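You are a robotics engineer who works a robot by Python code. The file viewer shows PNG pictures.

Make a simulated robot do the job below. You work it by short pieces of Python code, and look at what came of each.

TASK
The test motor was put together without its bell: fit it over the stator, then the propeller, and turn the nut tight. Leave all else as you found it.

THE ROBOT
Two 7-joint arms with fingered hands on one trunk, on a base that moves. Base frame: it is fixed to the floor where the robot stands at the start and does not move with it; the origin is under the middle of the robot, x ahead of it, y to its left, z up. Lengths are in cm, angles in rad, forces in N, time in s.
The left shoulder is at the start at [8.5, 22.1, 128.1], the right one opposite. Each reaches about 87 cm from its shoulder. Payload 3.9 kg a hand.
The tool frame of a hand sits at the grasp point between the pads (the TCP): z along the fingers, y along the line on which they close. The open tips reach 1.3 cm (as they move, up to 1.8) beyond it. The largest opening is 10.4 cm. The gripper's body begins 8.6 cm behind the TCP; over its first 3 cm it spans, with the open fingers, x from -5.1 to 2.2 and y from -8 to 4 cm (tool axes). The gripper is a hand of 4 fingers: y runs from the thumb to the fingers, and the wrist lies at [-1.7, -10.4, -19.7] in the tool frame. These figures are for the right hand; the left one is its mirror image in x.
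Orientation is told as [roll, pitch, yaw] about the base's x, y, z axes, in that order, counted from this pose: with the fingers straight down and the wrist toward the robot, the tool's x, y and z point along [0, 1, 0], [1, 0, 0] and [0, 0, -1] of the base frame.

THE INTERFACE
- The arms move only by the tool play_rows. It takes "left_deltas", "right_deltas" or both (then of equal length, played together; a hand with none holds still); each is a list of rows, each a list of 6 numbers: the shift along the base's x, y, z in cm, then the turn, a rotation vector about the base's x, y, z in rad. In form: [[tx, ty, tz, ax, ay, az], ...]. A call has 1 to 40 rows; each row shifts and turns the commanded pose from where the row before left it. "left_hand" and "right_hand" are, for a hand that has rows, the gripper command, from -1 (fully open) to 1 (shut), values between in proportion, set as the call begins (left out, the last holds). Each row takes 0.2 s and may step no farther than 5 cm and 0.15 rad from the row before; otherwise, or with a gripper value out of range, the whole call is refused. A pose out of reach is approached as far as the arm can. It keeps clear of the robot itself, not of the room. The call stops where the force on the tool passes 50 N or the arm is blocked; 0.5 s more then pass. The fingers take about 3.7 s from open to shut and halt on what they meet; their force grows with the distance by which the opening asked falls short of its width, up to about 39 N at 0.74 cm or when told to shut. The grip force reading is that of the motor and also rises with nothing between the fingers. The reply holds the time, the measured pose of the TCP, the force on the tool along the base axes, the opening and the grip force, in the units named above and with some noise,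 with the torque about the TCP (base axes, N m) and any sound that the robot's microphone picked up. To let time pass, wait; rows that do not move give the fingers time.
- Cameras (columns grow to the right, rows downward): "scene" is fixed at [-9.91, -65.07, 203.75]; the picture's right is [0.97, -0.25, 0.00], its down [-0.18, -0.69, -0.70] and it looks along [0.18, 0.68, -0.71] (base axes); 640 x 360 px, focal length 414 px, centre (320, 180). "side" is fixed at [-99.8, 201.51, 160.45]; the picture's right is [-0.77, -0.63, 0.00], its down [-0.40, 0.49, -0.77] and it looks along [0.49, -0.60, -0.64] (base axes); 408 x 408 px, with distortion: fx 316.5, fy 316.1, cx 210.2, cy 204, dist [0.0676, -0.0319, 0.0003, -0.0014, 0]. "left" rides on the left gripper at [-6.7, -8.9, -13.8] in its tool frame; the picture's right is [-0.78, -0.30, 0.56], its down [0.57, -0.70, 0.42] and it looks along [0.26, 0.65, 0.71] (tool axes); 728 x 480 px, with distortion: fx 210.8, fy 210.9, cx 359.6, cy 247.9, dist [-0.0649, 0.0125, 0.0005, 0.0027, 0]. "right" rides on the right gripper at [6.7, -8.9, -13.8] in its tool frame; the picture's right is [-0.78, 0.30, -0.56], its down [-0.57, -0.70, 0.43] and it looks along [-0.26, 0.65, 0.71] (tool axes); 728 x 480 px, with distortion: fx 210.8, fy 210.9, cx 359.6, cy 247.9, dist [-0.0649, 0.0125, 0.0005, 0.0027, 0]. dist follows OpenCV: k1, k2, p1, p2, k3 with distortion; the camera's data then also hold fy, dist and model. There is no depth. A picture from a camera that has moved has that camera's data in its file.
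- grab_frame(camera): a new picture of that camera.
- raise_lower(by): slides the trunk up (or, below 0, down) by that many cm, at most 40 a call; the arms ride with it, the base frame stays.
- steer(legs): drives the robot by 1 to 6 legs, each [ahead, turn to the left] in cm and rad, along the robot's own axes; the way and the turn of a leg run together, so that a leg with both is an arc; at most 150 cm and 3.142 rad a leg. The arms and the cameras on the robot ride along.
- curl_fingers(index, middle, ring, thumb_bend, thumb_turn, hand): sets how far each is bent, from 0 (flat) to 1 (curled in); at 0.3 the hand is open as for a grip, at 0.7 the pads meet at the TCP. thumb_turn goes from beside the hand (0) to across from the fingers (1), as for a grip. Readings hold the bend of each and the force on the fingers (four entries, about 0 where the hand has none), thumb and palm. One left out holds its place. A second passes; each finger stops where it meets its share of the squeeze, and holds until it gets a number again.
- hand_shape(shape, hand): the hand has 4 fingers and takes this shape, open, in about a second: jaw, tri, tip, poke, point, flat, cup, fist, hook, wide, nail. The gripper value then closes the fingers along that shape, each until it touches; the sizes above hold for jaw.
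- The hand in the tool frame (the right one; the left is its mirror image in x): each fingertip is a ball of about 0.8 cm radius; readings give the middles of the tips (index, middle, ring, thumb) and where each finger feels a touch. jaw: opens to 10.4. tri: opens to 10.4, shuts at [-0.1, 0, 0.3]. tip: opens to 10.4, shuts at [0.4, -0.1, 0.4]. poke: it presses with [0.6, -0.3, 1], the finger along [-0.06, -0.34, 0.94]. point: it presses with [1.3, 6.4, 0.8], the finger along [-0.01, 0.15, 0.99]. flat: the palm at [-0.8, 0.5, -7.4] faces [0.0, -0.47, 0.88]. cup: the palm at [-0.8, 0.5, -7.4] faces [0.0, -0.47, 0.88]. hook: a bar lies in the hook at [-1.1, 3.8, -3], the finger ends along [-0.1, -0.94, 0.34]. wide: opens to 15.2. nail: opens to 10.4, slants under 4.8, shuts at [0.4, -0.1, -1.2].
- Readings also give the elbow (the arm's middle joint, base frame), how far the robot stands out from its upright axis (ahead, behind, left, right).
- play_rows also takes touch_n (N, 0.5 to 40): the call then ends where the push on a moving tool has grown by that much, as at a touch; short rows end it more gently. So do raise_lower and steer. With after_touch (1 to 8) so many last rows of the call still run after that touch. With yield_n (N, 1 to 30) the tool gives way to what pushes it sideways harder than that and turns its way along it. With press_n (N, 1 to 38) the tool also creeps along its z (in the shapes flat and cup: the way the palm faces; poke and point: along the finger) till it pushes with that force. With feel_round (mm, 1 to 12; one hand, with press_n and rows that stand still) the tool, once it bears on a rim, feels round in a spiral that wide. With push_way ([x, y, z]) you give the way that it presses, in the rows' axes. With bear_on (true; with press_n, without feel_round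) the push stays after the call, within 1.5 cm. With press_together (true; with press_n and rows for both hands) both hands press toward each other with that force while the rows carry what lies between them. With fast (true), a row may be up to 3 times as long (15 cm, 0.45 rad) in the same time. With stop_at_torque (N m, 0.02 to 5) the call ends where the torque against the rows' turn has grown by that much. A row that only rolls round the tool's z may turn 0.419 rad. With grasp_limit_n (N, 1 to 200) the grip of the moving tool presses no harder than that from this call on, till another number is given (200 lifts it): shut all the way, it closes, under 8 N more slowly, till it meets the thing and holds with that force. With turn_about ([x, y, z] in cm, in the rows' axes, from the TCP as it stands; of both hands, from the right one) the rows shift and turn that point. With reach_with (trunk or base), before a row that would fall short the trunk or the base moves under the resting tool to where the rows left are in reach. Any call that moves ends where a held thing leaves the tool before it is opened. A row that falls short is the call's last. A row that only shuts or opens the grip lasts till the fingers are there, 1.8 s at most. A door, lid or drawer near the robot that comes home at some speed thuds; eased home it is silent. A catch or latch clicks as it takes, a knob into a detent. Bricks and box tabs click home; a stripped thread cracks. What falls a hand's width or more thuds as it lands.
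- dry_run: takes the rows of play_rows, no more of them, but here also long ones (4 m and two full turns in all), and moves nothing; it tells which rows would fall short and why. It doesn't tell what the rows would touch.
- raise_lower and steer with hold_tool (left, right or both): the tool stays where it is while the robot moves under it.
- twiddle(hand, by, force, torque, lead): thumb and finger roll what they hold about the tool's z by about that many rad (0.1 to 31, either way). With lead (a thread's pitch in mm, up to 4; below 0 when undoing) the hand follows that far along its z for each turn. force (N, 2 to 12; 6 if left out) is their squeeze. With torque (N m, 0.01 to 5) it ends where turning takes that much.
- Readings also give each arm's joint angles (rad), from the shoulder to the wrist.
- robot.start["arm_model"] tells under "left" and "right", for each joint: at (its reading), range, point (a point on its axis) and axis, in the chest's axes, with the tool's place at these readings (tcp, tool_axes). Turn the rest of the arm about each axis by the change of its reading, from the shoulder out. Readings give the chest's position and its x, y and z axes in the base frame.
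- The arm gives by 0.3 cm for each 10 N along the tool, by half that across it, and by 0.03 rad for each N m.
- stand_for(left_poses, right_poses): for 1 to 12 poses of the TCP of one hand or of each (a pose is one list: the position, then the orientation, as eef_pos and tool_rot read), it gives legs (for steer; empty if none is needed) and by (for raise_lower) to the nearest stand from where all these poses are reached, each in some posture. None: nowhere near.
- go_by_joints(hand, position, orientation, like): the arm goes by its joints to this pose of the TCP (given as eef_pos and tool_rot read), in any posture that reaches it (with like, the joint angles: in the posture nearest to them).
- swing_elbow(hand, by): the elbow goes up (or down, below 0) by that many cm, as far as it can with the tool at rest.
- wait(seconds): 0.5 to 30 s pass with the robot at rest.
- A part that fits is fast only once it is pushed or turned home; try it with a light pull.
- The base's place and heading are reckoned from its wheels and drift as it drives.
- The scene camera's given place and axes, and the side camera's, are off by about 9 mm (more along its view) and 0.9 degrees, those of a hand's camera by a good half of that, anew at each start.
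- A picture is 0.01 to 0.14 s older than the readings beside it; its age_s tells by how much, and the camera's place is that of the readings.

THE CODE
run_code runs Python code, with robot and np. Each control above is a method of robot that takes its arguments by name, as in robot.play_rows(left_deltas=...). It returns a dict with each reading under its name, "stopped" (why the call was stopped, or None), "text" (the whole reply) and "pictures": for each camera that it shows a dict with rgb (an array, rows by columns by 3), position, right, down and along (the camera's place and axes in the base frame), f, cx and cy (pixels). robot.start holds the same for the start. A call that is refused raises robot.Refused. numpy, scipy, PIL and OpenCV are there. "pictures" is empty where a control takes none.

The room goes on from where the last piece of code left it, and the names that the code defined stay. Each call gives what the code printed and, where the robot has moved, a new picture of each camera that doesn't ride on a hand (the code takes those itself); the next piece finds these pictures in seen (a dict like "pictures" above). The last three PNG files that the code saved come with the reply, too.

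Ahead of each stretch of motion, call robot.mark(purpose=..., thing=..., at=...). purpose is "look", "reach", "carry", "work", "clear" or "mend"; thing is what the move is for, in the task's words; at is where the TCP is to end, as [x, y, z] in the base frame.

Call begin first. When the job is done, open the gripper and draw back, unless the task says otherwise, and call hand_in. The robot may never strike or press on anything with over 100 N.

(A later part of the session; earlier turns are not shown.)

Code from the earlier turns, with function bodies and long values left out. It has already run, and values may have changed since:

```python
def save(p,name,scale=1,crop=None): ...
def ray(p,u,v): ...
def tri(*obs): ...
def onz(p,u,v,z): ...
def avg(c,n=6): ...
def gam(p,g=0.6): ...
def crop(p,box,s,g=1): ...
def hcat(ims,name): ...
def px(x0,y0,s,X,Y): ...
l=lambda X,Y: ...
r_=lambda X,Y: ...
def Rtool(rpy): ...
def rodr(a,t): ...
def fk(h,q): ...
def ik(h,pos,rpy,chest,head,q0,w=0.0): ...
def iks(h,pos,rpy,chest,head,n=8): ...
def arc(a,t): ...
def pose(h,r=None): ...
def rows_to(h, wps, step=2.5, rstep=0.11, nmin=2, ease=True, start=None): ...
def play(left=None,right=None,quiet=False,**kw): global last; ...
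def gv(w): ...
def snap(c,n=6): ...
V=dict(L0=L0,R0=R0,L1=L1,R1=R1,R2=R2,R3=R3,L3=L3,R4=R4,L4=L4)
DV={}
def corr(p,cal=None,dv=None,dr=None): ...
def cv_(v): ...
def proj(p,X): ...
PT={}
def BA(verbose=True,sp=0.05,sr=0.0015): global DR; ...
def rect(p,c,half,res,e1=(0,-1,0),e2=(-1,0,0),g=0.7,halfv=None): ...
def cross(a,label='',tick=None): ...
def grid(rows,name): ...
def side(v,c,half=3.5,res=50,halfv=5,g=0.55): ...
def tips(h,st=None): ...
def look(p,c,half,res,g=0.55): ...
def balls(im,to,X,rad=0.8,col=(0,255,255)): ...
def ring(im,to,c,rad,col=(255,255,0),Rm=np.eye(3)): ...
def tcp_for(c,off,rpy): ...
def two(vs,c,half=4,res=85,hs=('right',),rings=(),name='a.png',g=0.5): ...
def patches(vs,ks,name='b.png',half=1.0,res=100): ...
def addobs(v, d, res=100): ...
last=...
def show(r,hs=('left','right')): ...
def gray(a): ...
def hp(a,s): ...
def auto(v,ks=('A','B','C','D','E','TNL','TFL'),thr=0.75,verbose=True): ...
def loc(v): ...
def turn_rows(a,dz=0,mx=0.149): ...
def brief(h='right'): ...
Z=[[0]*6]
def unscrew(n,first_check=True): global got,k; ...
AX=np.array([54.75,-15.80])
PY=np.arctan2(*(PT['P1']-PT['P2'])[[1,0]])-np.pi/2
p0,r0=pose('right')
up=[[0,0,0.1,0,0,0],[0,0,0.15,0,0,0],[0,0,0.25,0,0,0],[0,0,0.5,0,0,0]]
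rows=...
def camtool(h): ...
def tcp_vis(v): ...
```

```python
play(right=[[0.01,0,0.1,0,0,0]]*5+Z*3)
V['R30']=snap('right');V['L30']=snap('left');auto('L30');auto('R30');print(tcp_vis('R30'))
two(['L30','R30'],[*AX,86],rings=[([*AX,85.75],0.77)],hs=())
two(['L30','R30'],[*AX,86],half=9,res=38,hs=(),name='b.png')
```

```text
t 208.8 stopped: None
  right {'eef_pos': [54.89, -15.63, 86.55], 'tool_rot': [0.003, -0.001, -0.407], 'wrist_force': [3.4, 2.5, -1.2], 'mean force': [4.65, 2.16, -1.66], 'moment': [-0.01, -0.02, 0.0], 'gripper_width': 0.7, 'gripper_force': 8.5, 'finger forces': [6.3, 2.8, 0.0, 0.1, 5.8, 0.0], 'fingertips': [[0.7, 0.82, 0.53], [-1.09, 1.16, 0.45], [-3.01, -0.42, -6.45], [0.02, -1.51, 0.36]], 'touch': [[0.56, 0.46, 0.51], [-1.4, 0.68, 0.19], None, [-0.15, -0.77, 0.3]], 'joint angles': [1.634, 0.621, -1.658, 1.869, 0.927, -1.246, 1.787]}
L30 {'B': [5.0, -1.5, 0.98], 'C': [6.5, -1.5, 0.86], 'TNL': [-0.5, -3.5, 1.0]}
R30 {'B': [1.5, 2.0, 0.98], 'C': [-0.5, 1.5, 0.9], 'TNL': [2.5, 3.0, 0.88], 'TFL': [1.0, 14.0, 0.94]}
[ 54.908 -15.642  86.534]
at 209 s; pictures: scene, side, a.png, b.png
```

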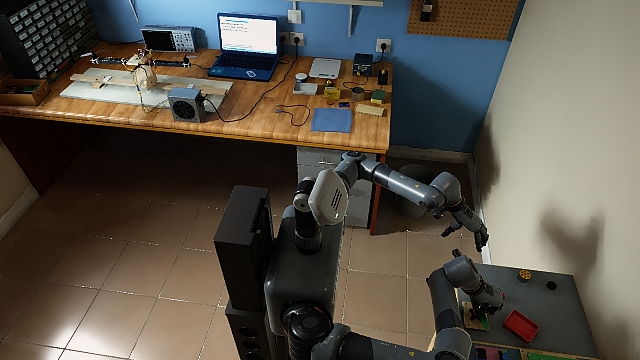

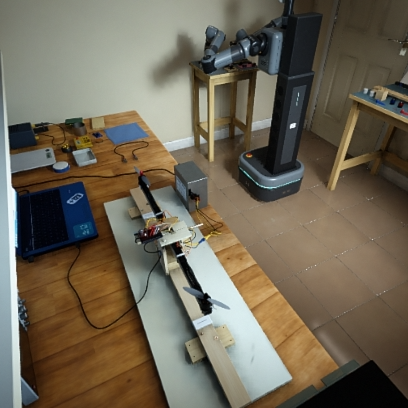

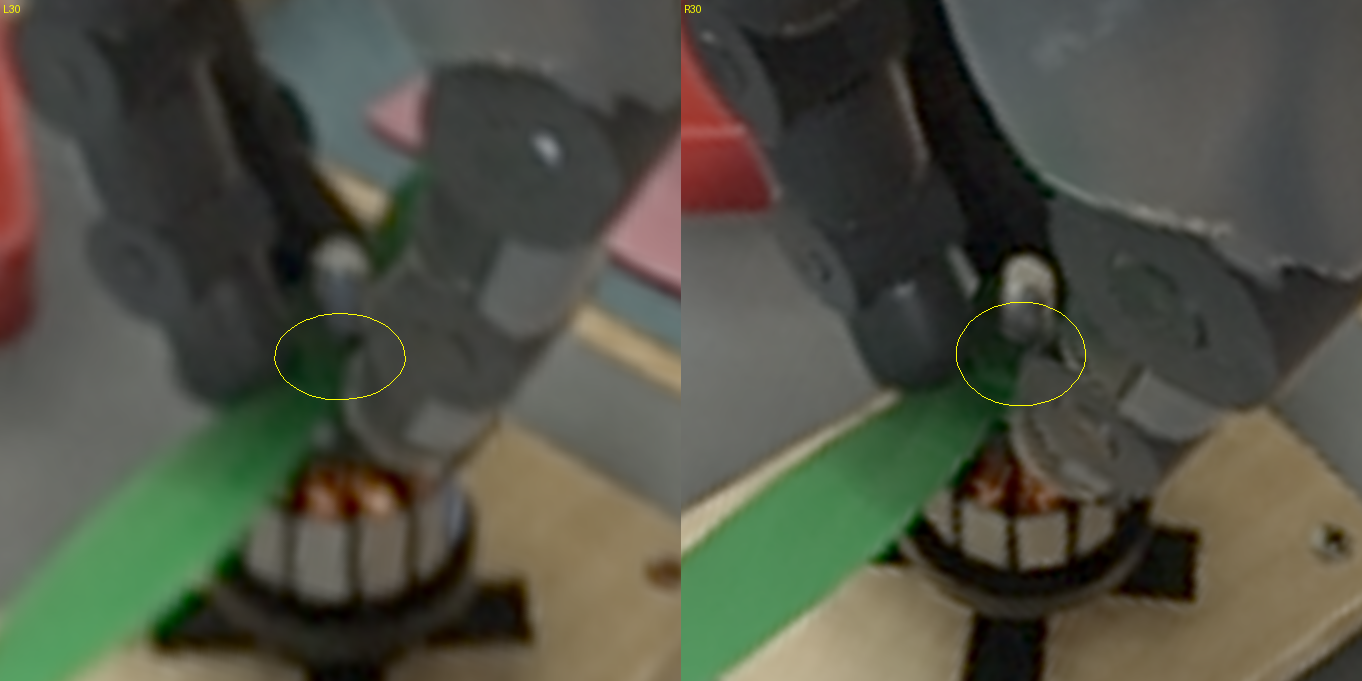

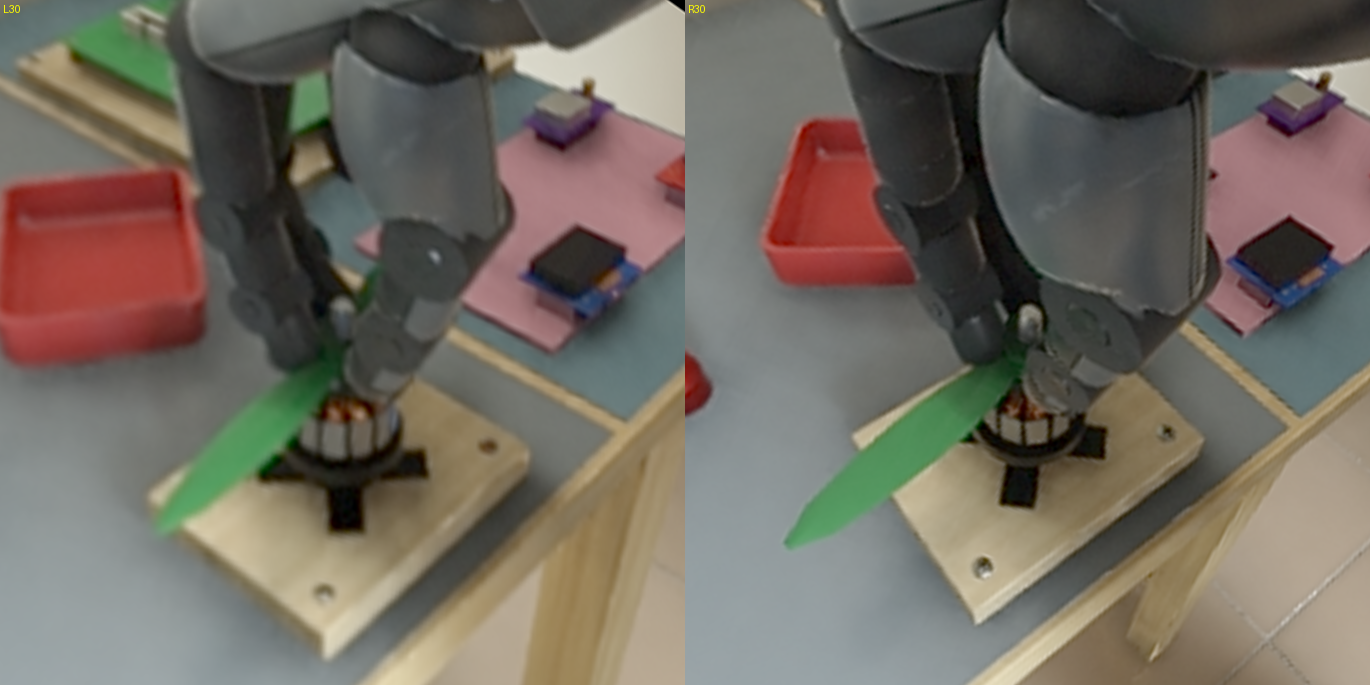

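```python
play(right=[[0.06,0.03,0.1,0,0,0]]*2+Z*3)
V['R31']=snap('right');V['L31']=snap('left');auto('L31');auto('R31');print(tcp_vis('R31'))
two(['L31','R31'],[*AX,86],rings=[([*AX,85.75],0.77)],hs=())
def green_tip(v,guess,rad=1.6):
    # extreme green pixel along the blade direction, near a guess
    p=cv_(v);im,to,bk=look(p,guess,rad,60,1.0);a=np.array(im).astype(float)
    gch=(a[...,1]-0.5*(a[...,0]+a[...,2]));m=gch>0.4*np.percentile(gch,99)
    d=to(guess)[0][0]-to(np.array([*pose('right',V[v]['st'])[0][:2],guess[2]]))[0][0];d/=np.linalg.norm(d)
    yy,xx=np.nonzero(m);s=xx*d[0]+yy*d[1];j=s>s.max()-3
    return bk(xx[j].mean(),yy[j].mean())
for j,gs in [(27,PT['P1']),(28,[56.6,-8.4,85.3]),(30,[56.7,-8.4,85.8]),(31,[56.7,-8.4,86])]:
    print(j,tri((cv_(f'L{j}'),*green_tip(f'L{j}',gs)),(cv_(f'R{j}'),*green_tip(f'R{j}',gs))))
```

```text
t 209.9 stopped: None
  right {'eef_pos': [55.08, -15.59, 86.78], 'tool_rot': [0.003, -0.003, -0.409], 'wrist_force': [1.6, 1.2, -0.2], 'mean force': [2.3, 0.84, -0.59], 'moment': [0.05, 0.0, -0.02], 'gripper_width': 0.75, 'gripper_force': 7.6, 'finger forces': [5.6, 2.7, 0.0, 0.0, 6.8, 0.1], 'fingertips': [[0.7, 0.82, 0.53], [-1.09, 1.16, 0.45], [-3.01, -0.42, -6.45], [0.03, -1.44, 0.21]], 'touch': [[0.54, 0.28, 0.54], [-1.44, 0.74, 0.21], None, [-0.16, -0.84, 0.26]], 'joint angles': [1.635, 0.62, -1.655, 1.864, 0.932, -1.25, 1.784]}
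L31 {'B': [5.0, -1.0, 0.98], 'C': [7.0, -2.5, 0.86], 'TNL': [0.5, -3.5, 0.99]}
R31 {'B': [1.5, -3.5, 0.98], 'C': [1.0, -2.5, 0.9], 'TNL': [-1.0, -3.0, 0.99], 'TFL': [2.0, -10.5, 0.96]}
[ 54.989 -15.614  86.8  ]
27 (array([57.81, -8.92, 85.31]), [0.01, 0.01])
28 (array([56.5 , -8.47, 85.31]), [0.0, 0.0])
30 (array([56.6 , -8.5 , 85.98]), [0.0, 0.0])
31 (array([56.57, -8.49, 86.12]), [0.01, 0.01])
at 210 s; pictures: scene, side, a.png
```

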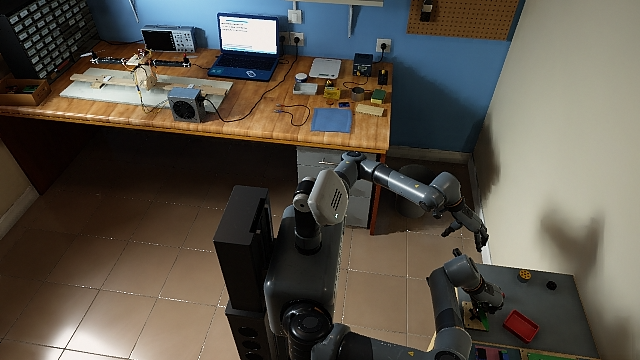

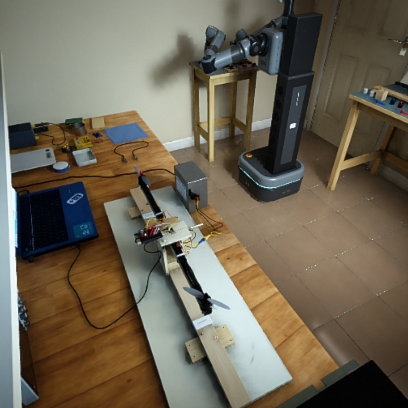

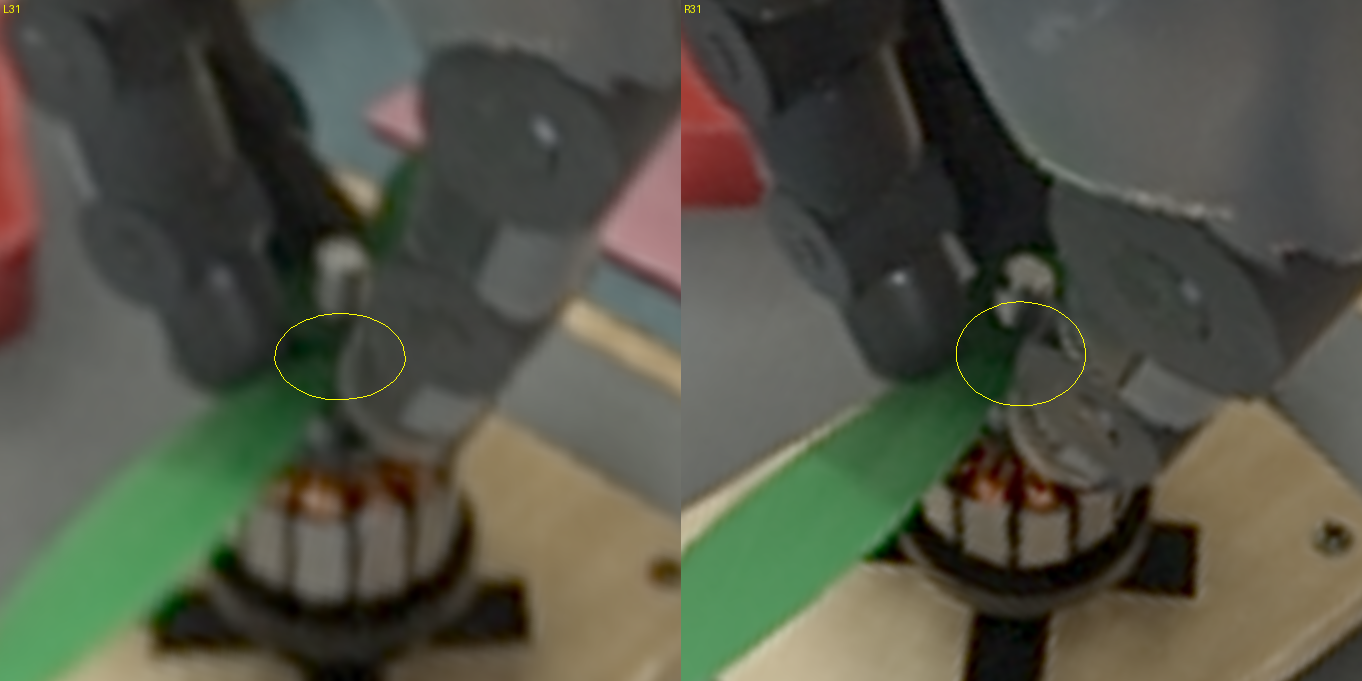

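```python
play(right=[[0.06,0.025,0.1,0,0,0]]*2+[[0,0,0.3,0,0,0]]*7+Z*2)
V['R32']=snap('right');V['L32']=snap('left');auto('L32');auto('R32');print(tcp_vis('R32'))
two(['L32','R32'],[*AX,87],rings=[([*AX,87],0.3)],hs=())
j=32;gs=[56.7,-8.4,88.4];print(j,tri((cv_(f'L{j}'),*green_tip(f'L{j}',gs)),(cv_(f'R{j}'),*green_tip(f'R{j}',gs))))
two(['R27','R10','L3','R1'],PT['bell']-[0,0,1],half=3,res=100,rings=[(PT['bell'],1.8),(PT['bell']-[0,0,2.45],1.8)],hs=(),name='b.png')
```

```text
t 212.2 stopped: None
  right {'eef_pos': [55.04, -15.61, 89.14], 'tool_rot': [0.002, -0.003, -0.409], 'wrist_force': [0.2, 0.9, 0.5], 'mean force': [-0.29, 0.46, -0.14], 'moment': [0.01, 0.0, 0.03], 'gripper_width': 0.7, 'gripper_force': 6.1, 'finger forces': [4.0, 0.8, 0.1, 0.0, 4.8, 0.1], 'fingertips': [[0.76, 0.62, 0.46], [-1.02, 1.15, 0.28], [-3.01, -0.42, -6.45], [-0.06, -1.62, 0.28]], 'touch': [[0.4, 0.27, 0.5], [-1.31, 0.59, 0.05], None, [-0.01, -0.97, 0.3]], 'joint angles': [1.679, 0.641, -1.632, 1.878, 0.988, -1.264, 1.759]}
L32 {'B': [-1.5, -2.5, 0.99], 'C': [1.5, -4.5, 0.9], 'TNL': [-4.5, -5.5, 0.99]}
R32 {'B': [3.5, 0.5, 0.98], 'C': [2.0, 0.5, 0.89], 'TNL': [3.0, 1.0, 0.99], 'TFL': [1.0, 5.0, 0.94]}
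[ 55.026 -15.678  89.198]
32 (array([56.65, -8.58, 87.87]), [0.02, 0.02])
at 212 s; pictures: scene, side, a.png, b.png
```

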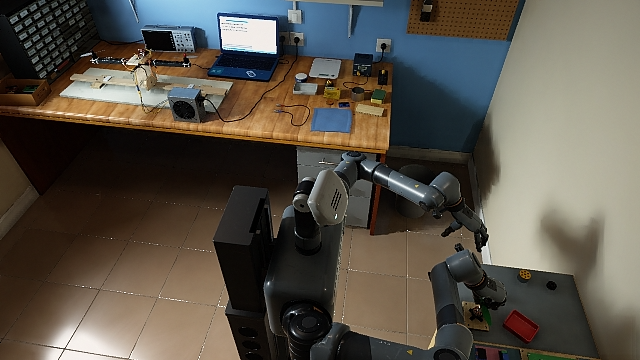

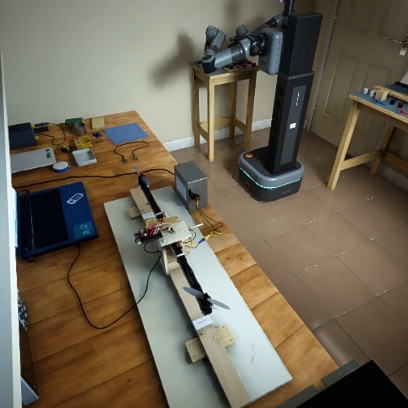

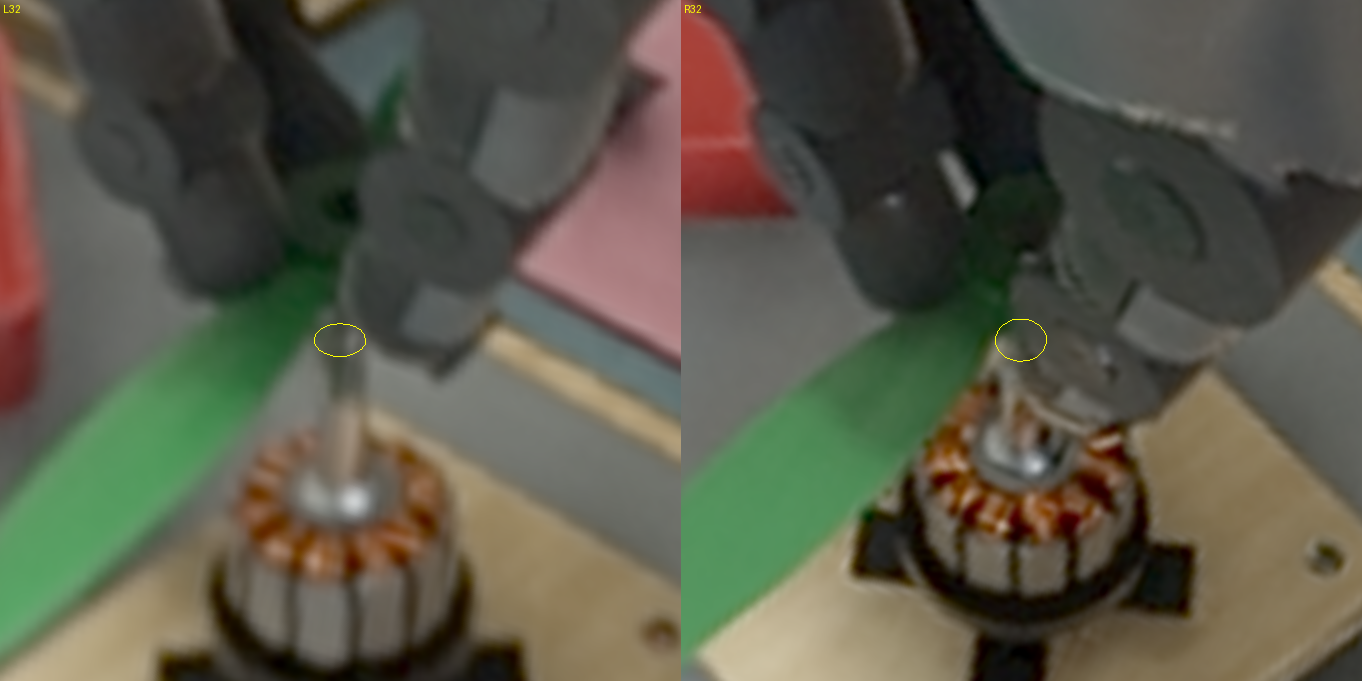

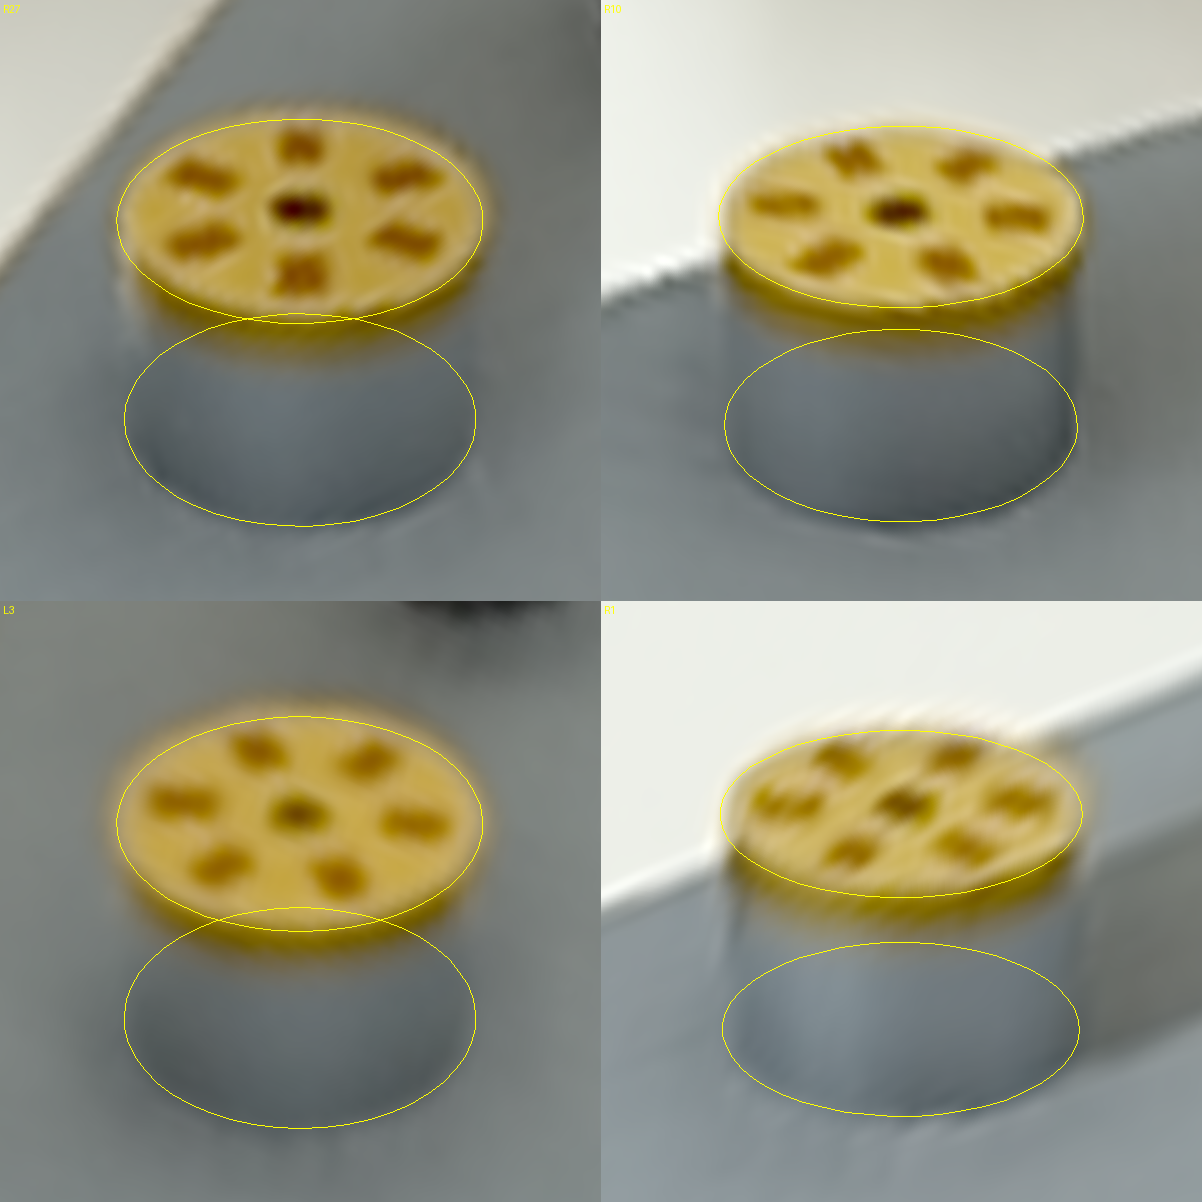

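```python
PROP_OFF=dict(last)
robot.mark(purpose='reach',thing='bell',at=[77.9,-7.5,82.1])
last=robot.hand_shape(shape='tri',hand='left')
rr=rows_to('right',[([55,-17,91],[0,0,-0.35]),([55,-35,93],[0,0,0.5])],nmin=20,step=3)
rl=rows_to('left',[([72,-3,90.5],[0,0,-0.5]),([77.5,-7.2,87.5],[0,0,-0.45]),([77.9,-7.5,85.5],[0,0,-0.45])],nmin=20,step=3)
print(robot.dry_run(left_deltas=rl,right_deltas=rr)['text'])
play(rl,rr,left_hand=gv(5.2))
V['R33']=snap('right');V['L33']=snap('left');auto('R33')
save(V['L33'],'l.png',2);save(V['R33'],'r.png',2)
two(['L33','R33'],PT['bell'],half=5,res=68,rings=[(PT['bell'],1.82),(PT['bell']-[0,0,2.47],1.82)],hs=('left',))
```

```text
every row is in reach
left fingertips at the last pose, as now bent (base frame): [[82.6, -11.1, 85.2], [83.7, -9.1, 85.1], [78.5, -4.5, 90.6], [72.5, -4.8, 85.4]]
right fingertips at the last pose, as now bent (base frame): [[55.3, -34.1, 92.5], [56.6, -35.4, 92.7], [56.1, -37.9, 99.4], [53.7, -35.8, 92.7]]
t 217.6 stopped: None
  left {'eef_pos': [77.85, -7.53, 85.54], 'tool_rot': [-0.003, 0.003, -0.455], 'wrist_force': [0.2, -0.2, 0.0], 'moment': [0.01, 0.01, 0.01], 'gripper_width': 5.06, 'gripper_force': 0.0, 'finger forces': [0.0, 0.0, 0.0, 0.1, 0.0, 0.0], 'fingertips': [[-1.05, 3.35, 0.32], [1.04, 3.45, 0.35], [2.95, -0.7, -5.35], [0.0, -3.48, 0.34]], 'joint angles': [0.902, 0.744, -0.663, 1.344, 0.768, -1.183, 0.545]}
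  right {'eef_pos': [55.1, -35.21, 92.97], 'tool_rot': [0.001, -0.004, 0.499], 'wrist_force': [0.2, 0.5, -0.1], 'moment': [0.01, 0.01, 0.01], 'gripper_width': 0.71, 'gripper_force': 5.4, 'finger forces': [4.1, 1.0, 0.0, 0.0, 4.9, 0.0], 'fingertips': [[0.7, 0.85, 0.46], [-1.02, 1.15, 0.28], [-3.0, -0.36, -6.27], [0.03, -1.5, 0.29]], 'touch': [[0.48, 0.26, 0.49], [-1.38, 0.69, 0.11], None, [-0.07, -0.73, 0.35]], 'joint angles': [1.557, 1.124, -1.457, 1.712, 1.782, -0.792, -0.03]}
R33 {'B': [-1.0, -12.0, 0.8], 'C': [1.5, -8.0, 0.85], 'D': [1.0, -9.0, 0.86], 'E': [-1.0, -7.0, 0.87], 'TNL': [4.5, -16.5, 0.87], 'TFL': [6.0, -14.5, 0.9]}
at 218 s; pictures: scene, side, l.png, r.png, a.png
```

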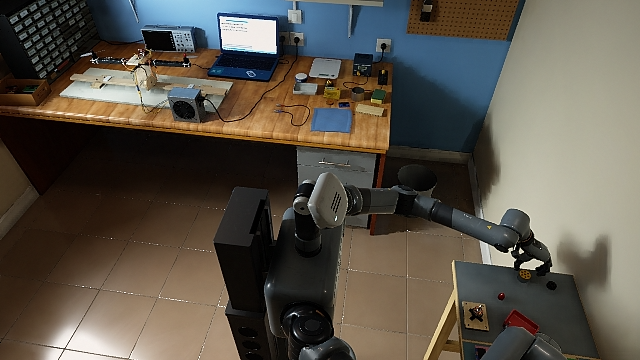

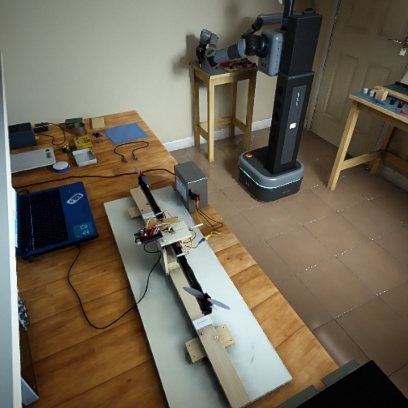

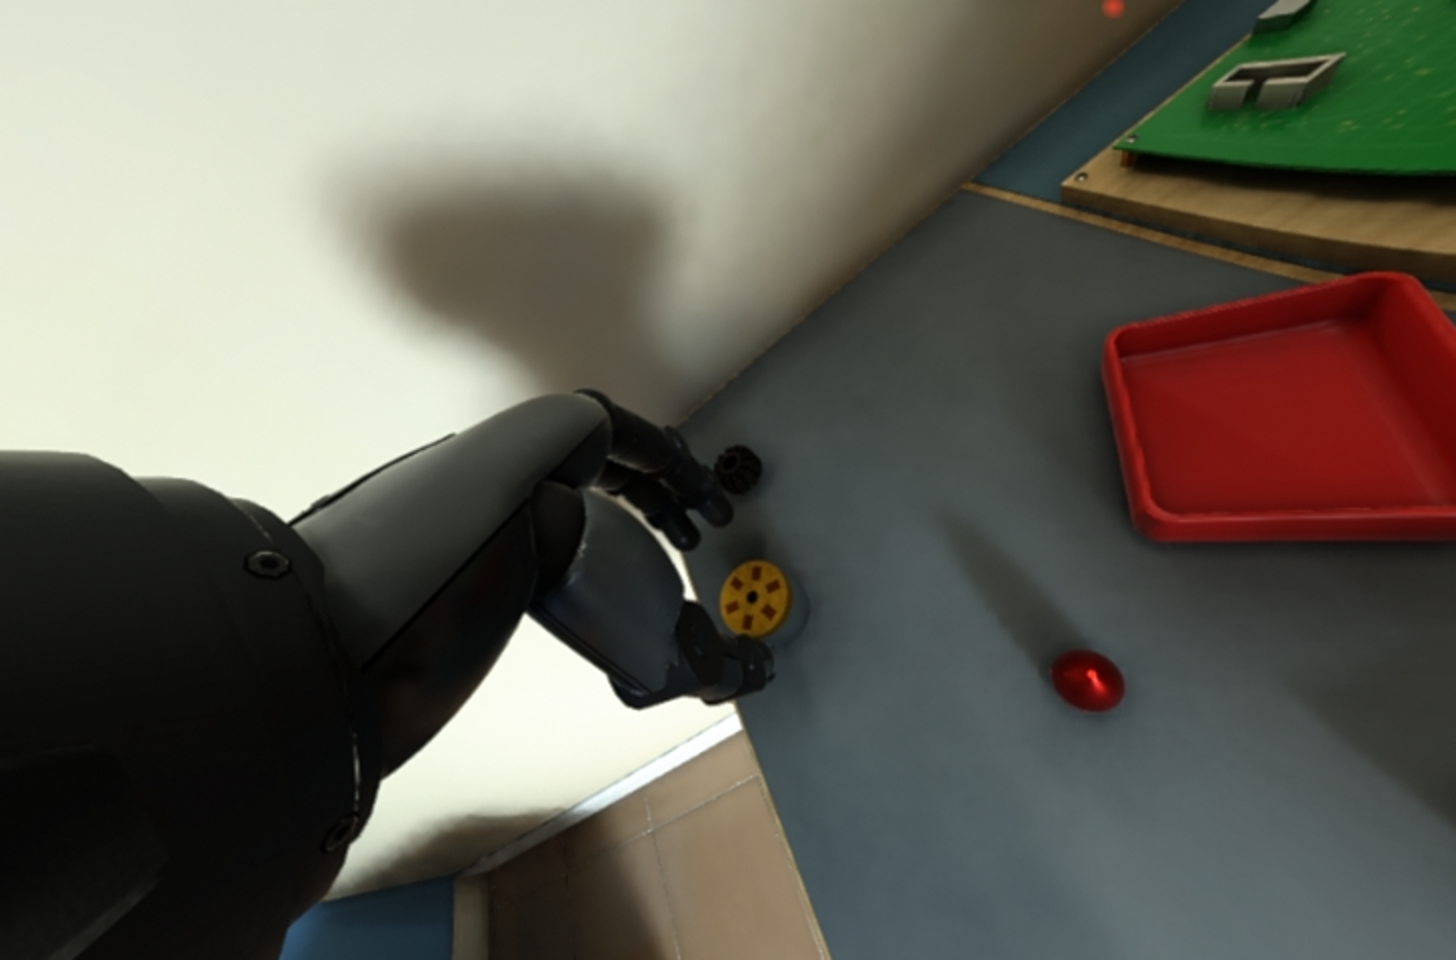

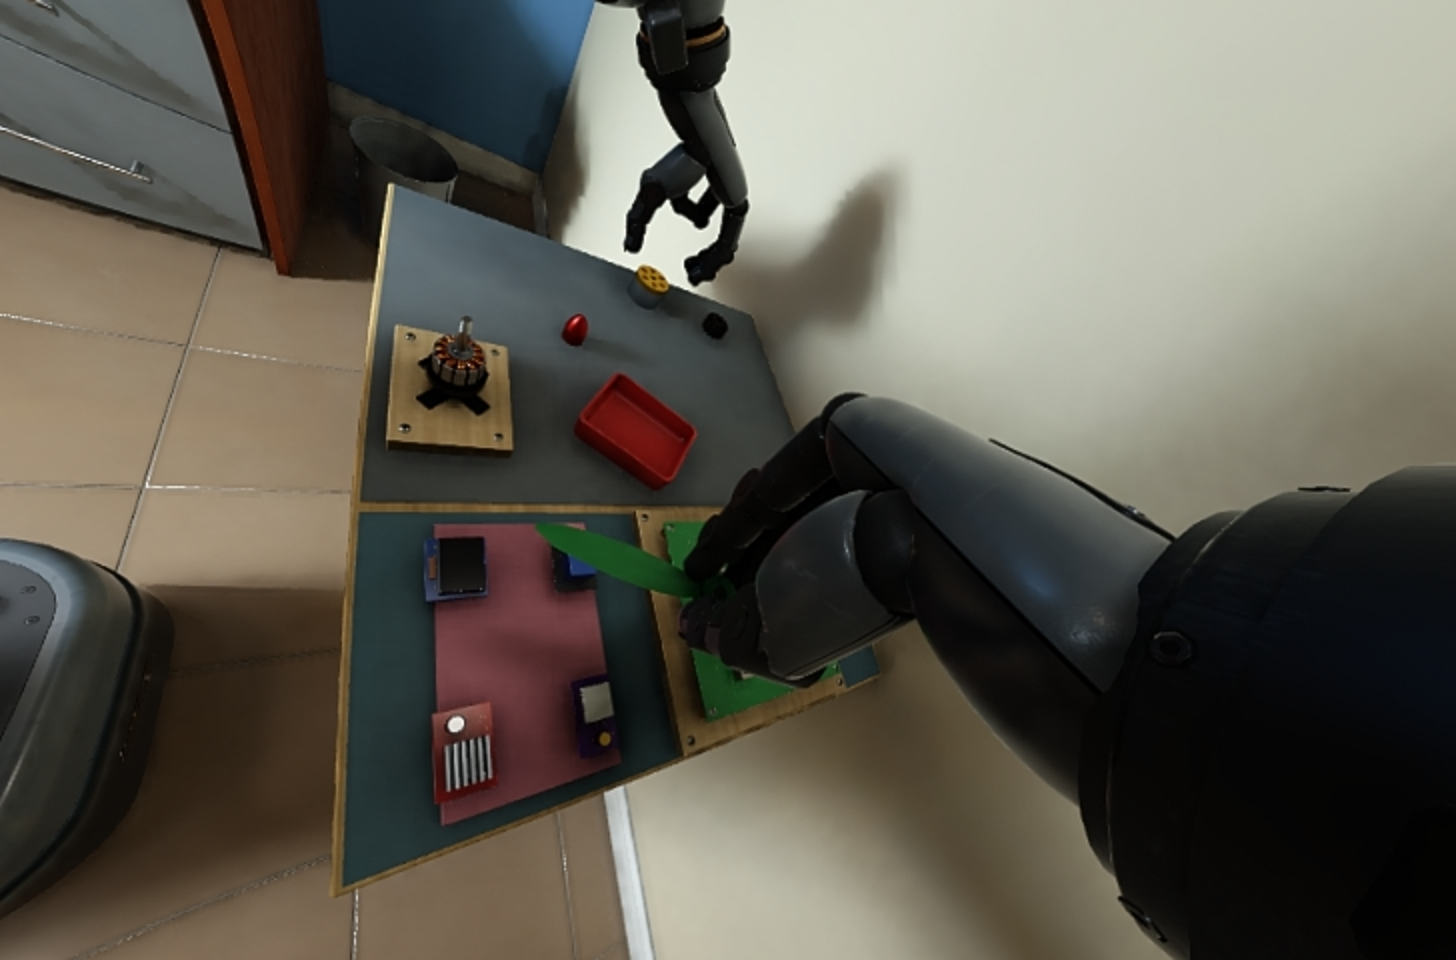

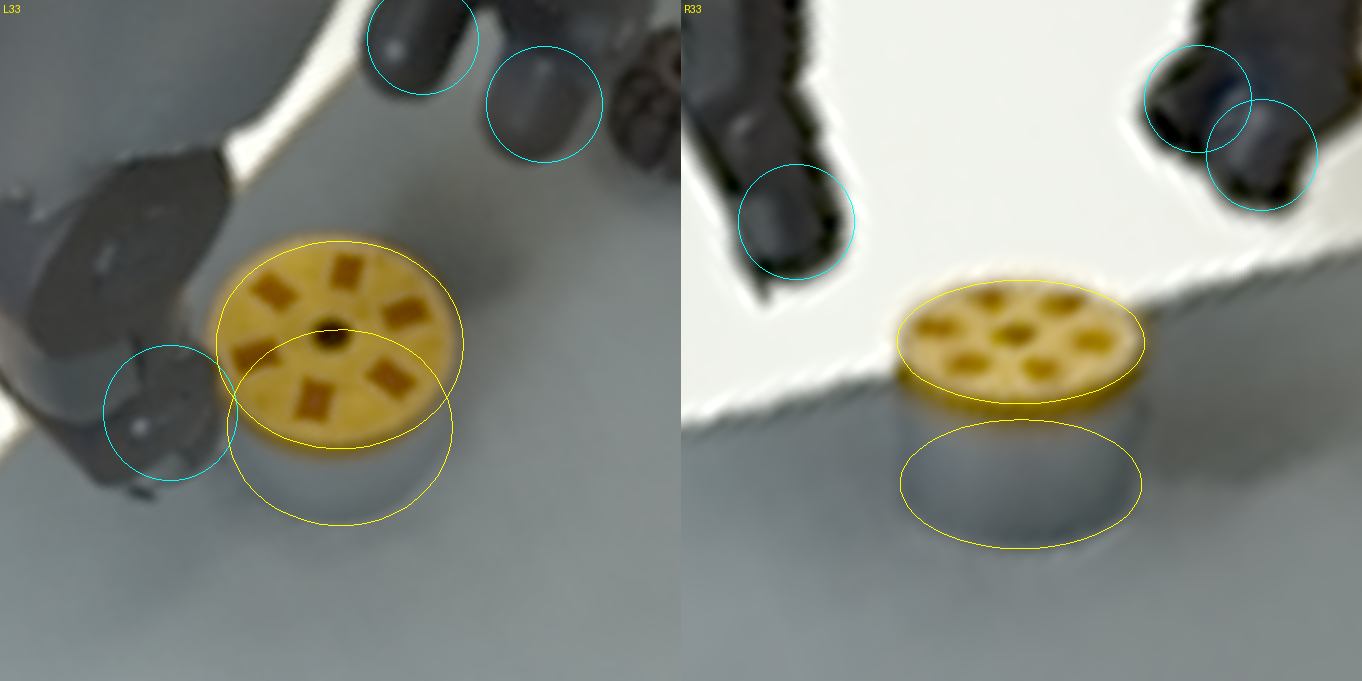

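```python
play(left=rows_to('left',[([77.87,-7.38,82.05],[0,0,-0.452])],step=0.8),quiet=True);brief('left')
play(left=Z*4,left_hand=1,grasp_limit_n=12);show(last,['right'])
V['R34']=snap('right');V['L34']=snap('left');auto('R34')
two(['L34','R34'],PT['bell'],half=5,res=68,rings=[(PT['bell'],1.82),(PT['bell']-[0,0,2.47],1.82)],hs=('left',))
```

```text
219.1 None {'eef_pos': [77.9, -7.24, 82.0], 'tool_rot': [-0.001, -0.006, -0.446], 'mean force': None, 'moment': [-0.02, 0.02, 0.0], 'gripper_width': 5.06, 'finger forces': [0.1, 0.0, 0.2, 0.0, 0.1, 0.0]} {}
t 221.3 stopped: None
  left {'eef_pos': [77.9, -7.22, 82.0], 'tool_rot': [-0.001, -0.006, -0.446], 'wrist_force': [0.8, 0.8, 0.2], 'mean force': [0.25, -0.15, 0.18], 'moment': [-0.02, -0.01, 0.02], 'gripper_width': 2.74, 'gripper_force': 11.9, 'finger forces': [5.9, 5.2, 0.1, 0.0, 10.5, 0.0], 'fingertips': [[-0.92, 2.23, 0.44], [1.06, 2.05, 0.48], [3.06, -0.64, -6.12], [0.17, -2.31, 0.32]], 'touch': [[-0.68, 1.68, 0.44], [0.82, 1.56, 0.48], None, [0.19, -1.66, 0.3]], 'joint angles': [0.855, 0.721, -0.681, 1.321, 0.719, -1.115, 0.562]}
t 221.3 stopped: None
  right {'eef_pos': [55.09, -34.97, 93.02], 'tool_rot': [0.001, -0.004, 0.499], 'wrist_force': [0.8, 1.2, 0.2], 'mean force': [0.01, -0.06, 0.15], 'moment': [0.03, -0.01, 0.04], 'gripper_width': 0.71, 'gripper_force': 5.1, 'finger forces': [4.2, 0.9, 0.0, 0.0, 4.9, 0.1], 'fingertips': [[0.7, 0.85, 0.46], [-1.02, 1.15, 0.28], [-3.0, -0.36, -6.27], [0.03, -1.5, 0.29]], 'touch': [[0.49, 0.26, 0.45], [-1.53, 0.66, 0.06], None, [-0.07, -0.78, 0.25]], 'joint angles': [1.557, 1.124, -1.457, 1.716, 1.78, -0.792, -0.026]}
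R34 {'B': [-12.0, -15.5, 0.81], 'C': [-6.5, -11.0, 0.86], 'D': [-7.0, -11.0, 0.87], 'E': [-9.0, -14.0, 0.86], 'TNL': [-8.0, -16.0, 0.86]}
at 221 s; pictures: scene, side, a.png
```

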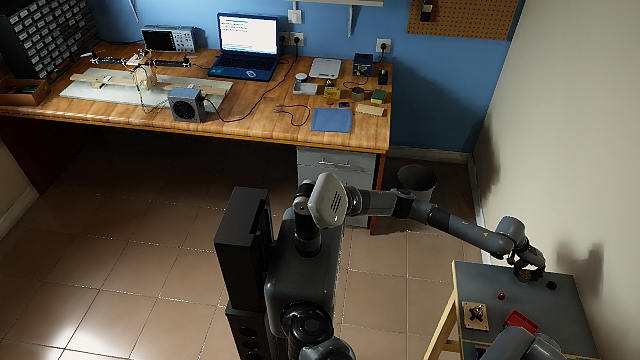

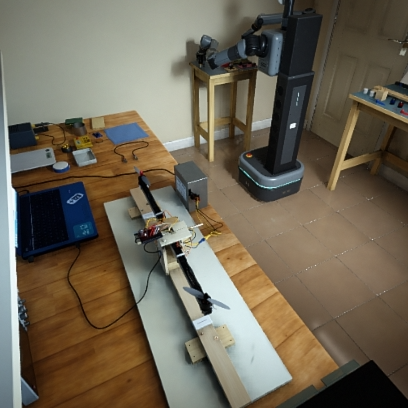

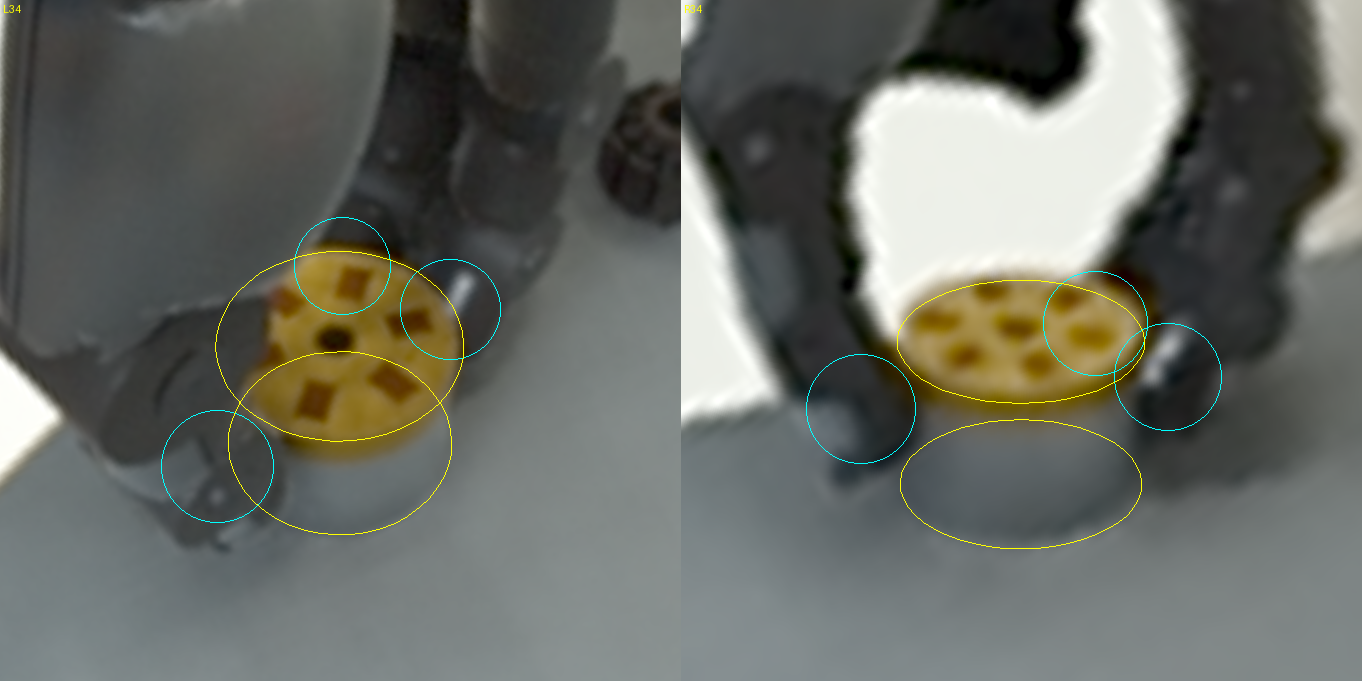

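```python
robot.mark(purpose='carry',thing='bell',at=[54.7,-15.75,85])
rl=rows_to('left',[([77.8,-7.3,85],[0,0,-0.45]),([73,-9,89.5],[0,0,-0.52]),([59,-14.2,91.5],[0,0,-0.75]),([54.7,-15.75,90.2],[0,0,-0.8])],step=2.2)
print(len(rl),robot.dry_run(left_deltas=rl)['text'])
play(left=rl);show(last,['right'])
V['R35']=snap('right');V['L35']=snap('left');auto('R35');auto('L35')
save(V['L35'],'l.png',2)
two(['L35','R35'],[*AX,87],half=5.5,res=62,rings=[([*AX,87],0.3),([*AX,84.45],1.35),([*AX,90.65],1.82),([*AX,88.2],1.82)],hs=())
patches(['R33','R35','L35'],['A','B','C','D','E','TNL','TFL'])
```

```text
18 every row is in reach
left fingertips at the last pose, as now bent (base frame): [[55.5, -18.0, 89.7], [56.8, -16.5, 89.7], [56.3, -13.3, 96.4], [53.1, -14.1, 89.9]]
t 225.3 stopped: None
  left {'eef_pos': [54.69, -15.83, 90.12], 'tool_rot': [0.007, 0.009, -0.802], 'wrist_force': [0.1, 0.0, -0.3], 'moment': [0.03, -0.02, -0.02], 'gripper_width': 2.81, 'gripper_force': 11.6, 'finger forces': [6.5, 4.8, 0.1, 0.1, 10.9, 0.1], 'fingertips': [[-0.92, 2.23, 0.44], [1.06, 2.05, 0.48], [2.96, -0.51, -6.39], [0.0, -2.28, 0.17]], 'touch': [[-0.69, 1.73, 0.32], [0.79, 1.6, 0.39], None, [0.03, -1.71, 0.38]], 'joint angles': [0.759, 0.784, -0.691, 2.108, 0.752, -1.477, 0.737]}
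t 225.3 stopped: None
  right {'eef_pos': [55.08, -34.97, 93.03], 'tool_rot': [0.001, -0.004, 0.499], 'wrist_force': [-0.6, 0.0, -0.2], 'moment': [-0.04, 0.03, 0.0], 'gripper_width': 0.71, 'gripper_force': 6.2, 'finger forces': [4.3, 0.8, 0.0, 0.1, 4.9, 0.0], 'fingertips': [[0.7, 0.85, 0.46], [-1.02, 1.15, 0.28], [-3.0, -0.36, -6.27], [0.03, -1.5, 0.29]], 'touch': [[0.38, 0.18, 0.53], [-1.45, 0.74, 0.1], None, [-0.03, -0.82, 0.27]], 'joint angles': [1.557, 1.124, -1.457, 1.716, 1.78, -0.792, -0.026]}
R35 {'B': [-12.5, -14.5, 0.77], 'C': [-6.0, -11.5, 0.85], 'D': [-7.0, -12.0, 0.88], 'E': [-10.0, -16.0, 0.8]}
L35 {'B': [0.0, 1.0, 0.91], 'C': [3.0, -5.5, 0.96], 'D': [3.0, -6.0, 0.88], 'E': [-3.0, -5.0, 0.94]}
at 225 s; pictures: scene, side, l.png, a.png, b.png
```

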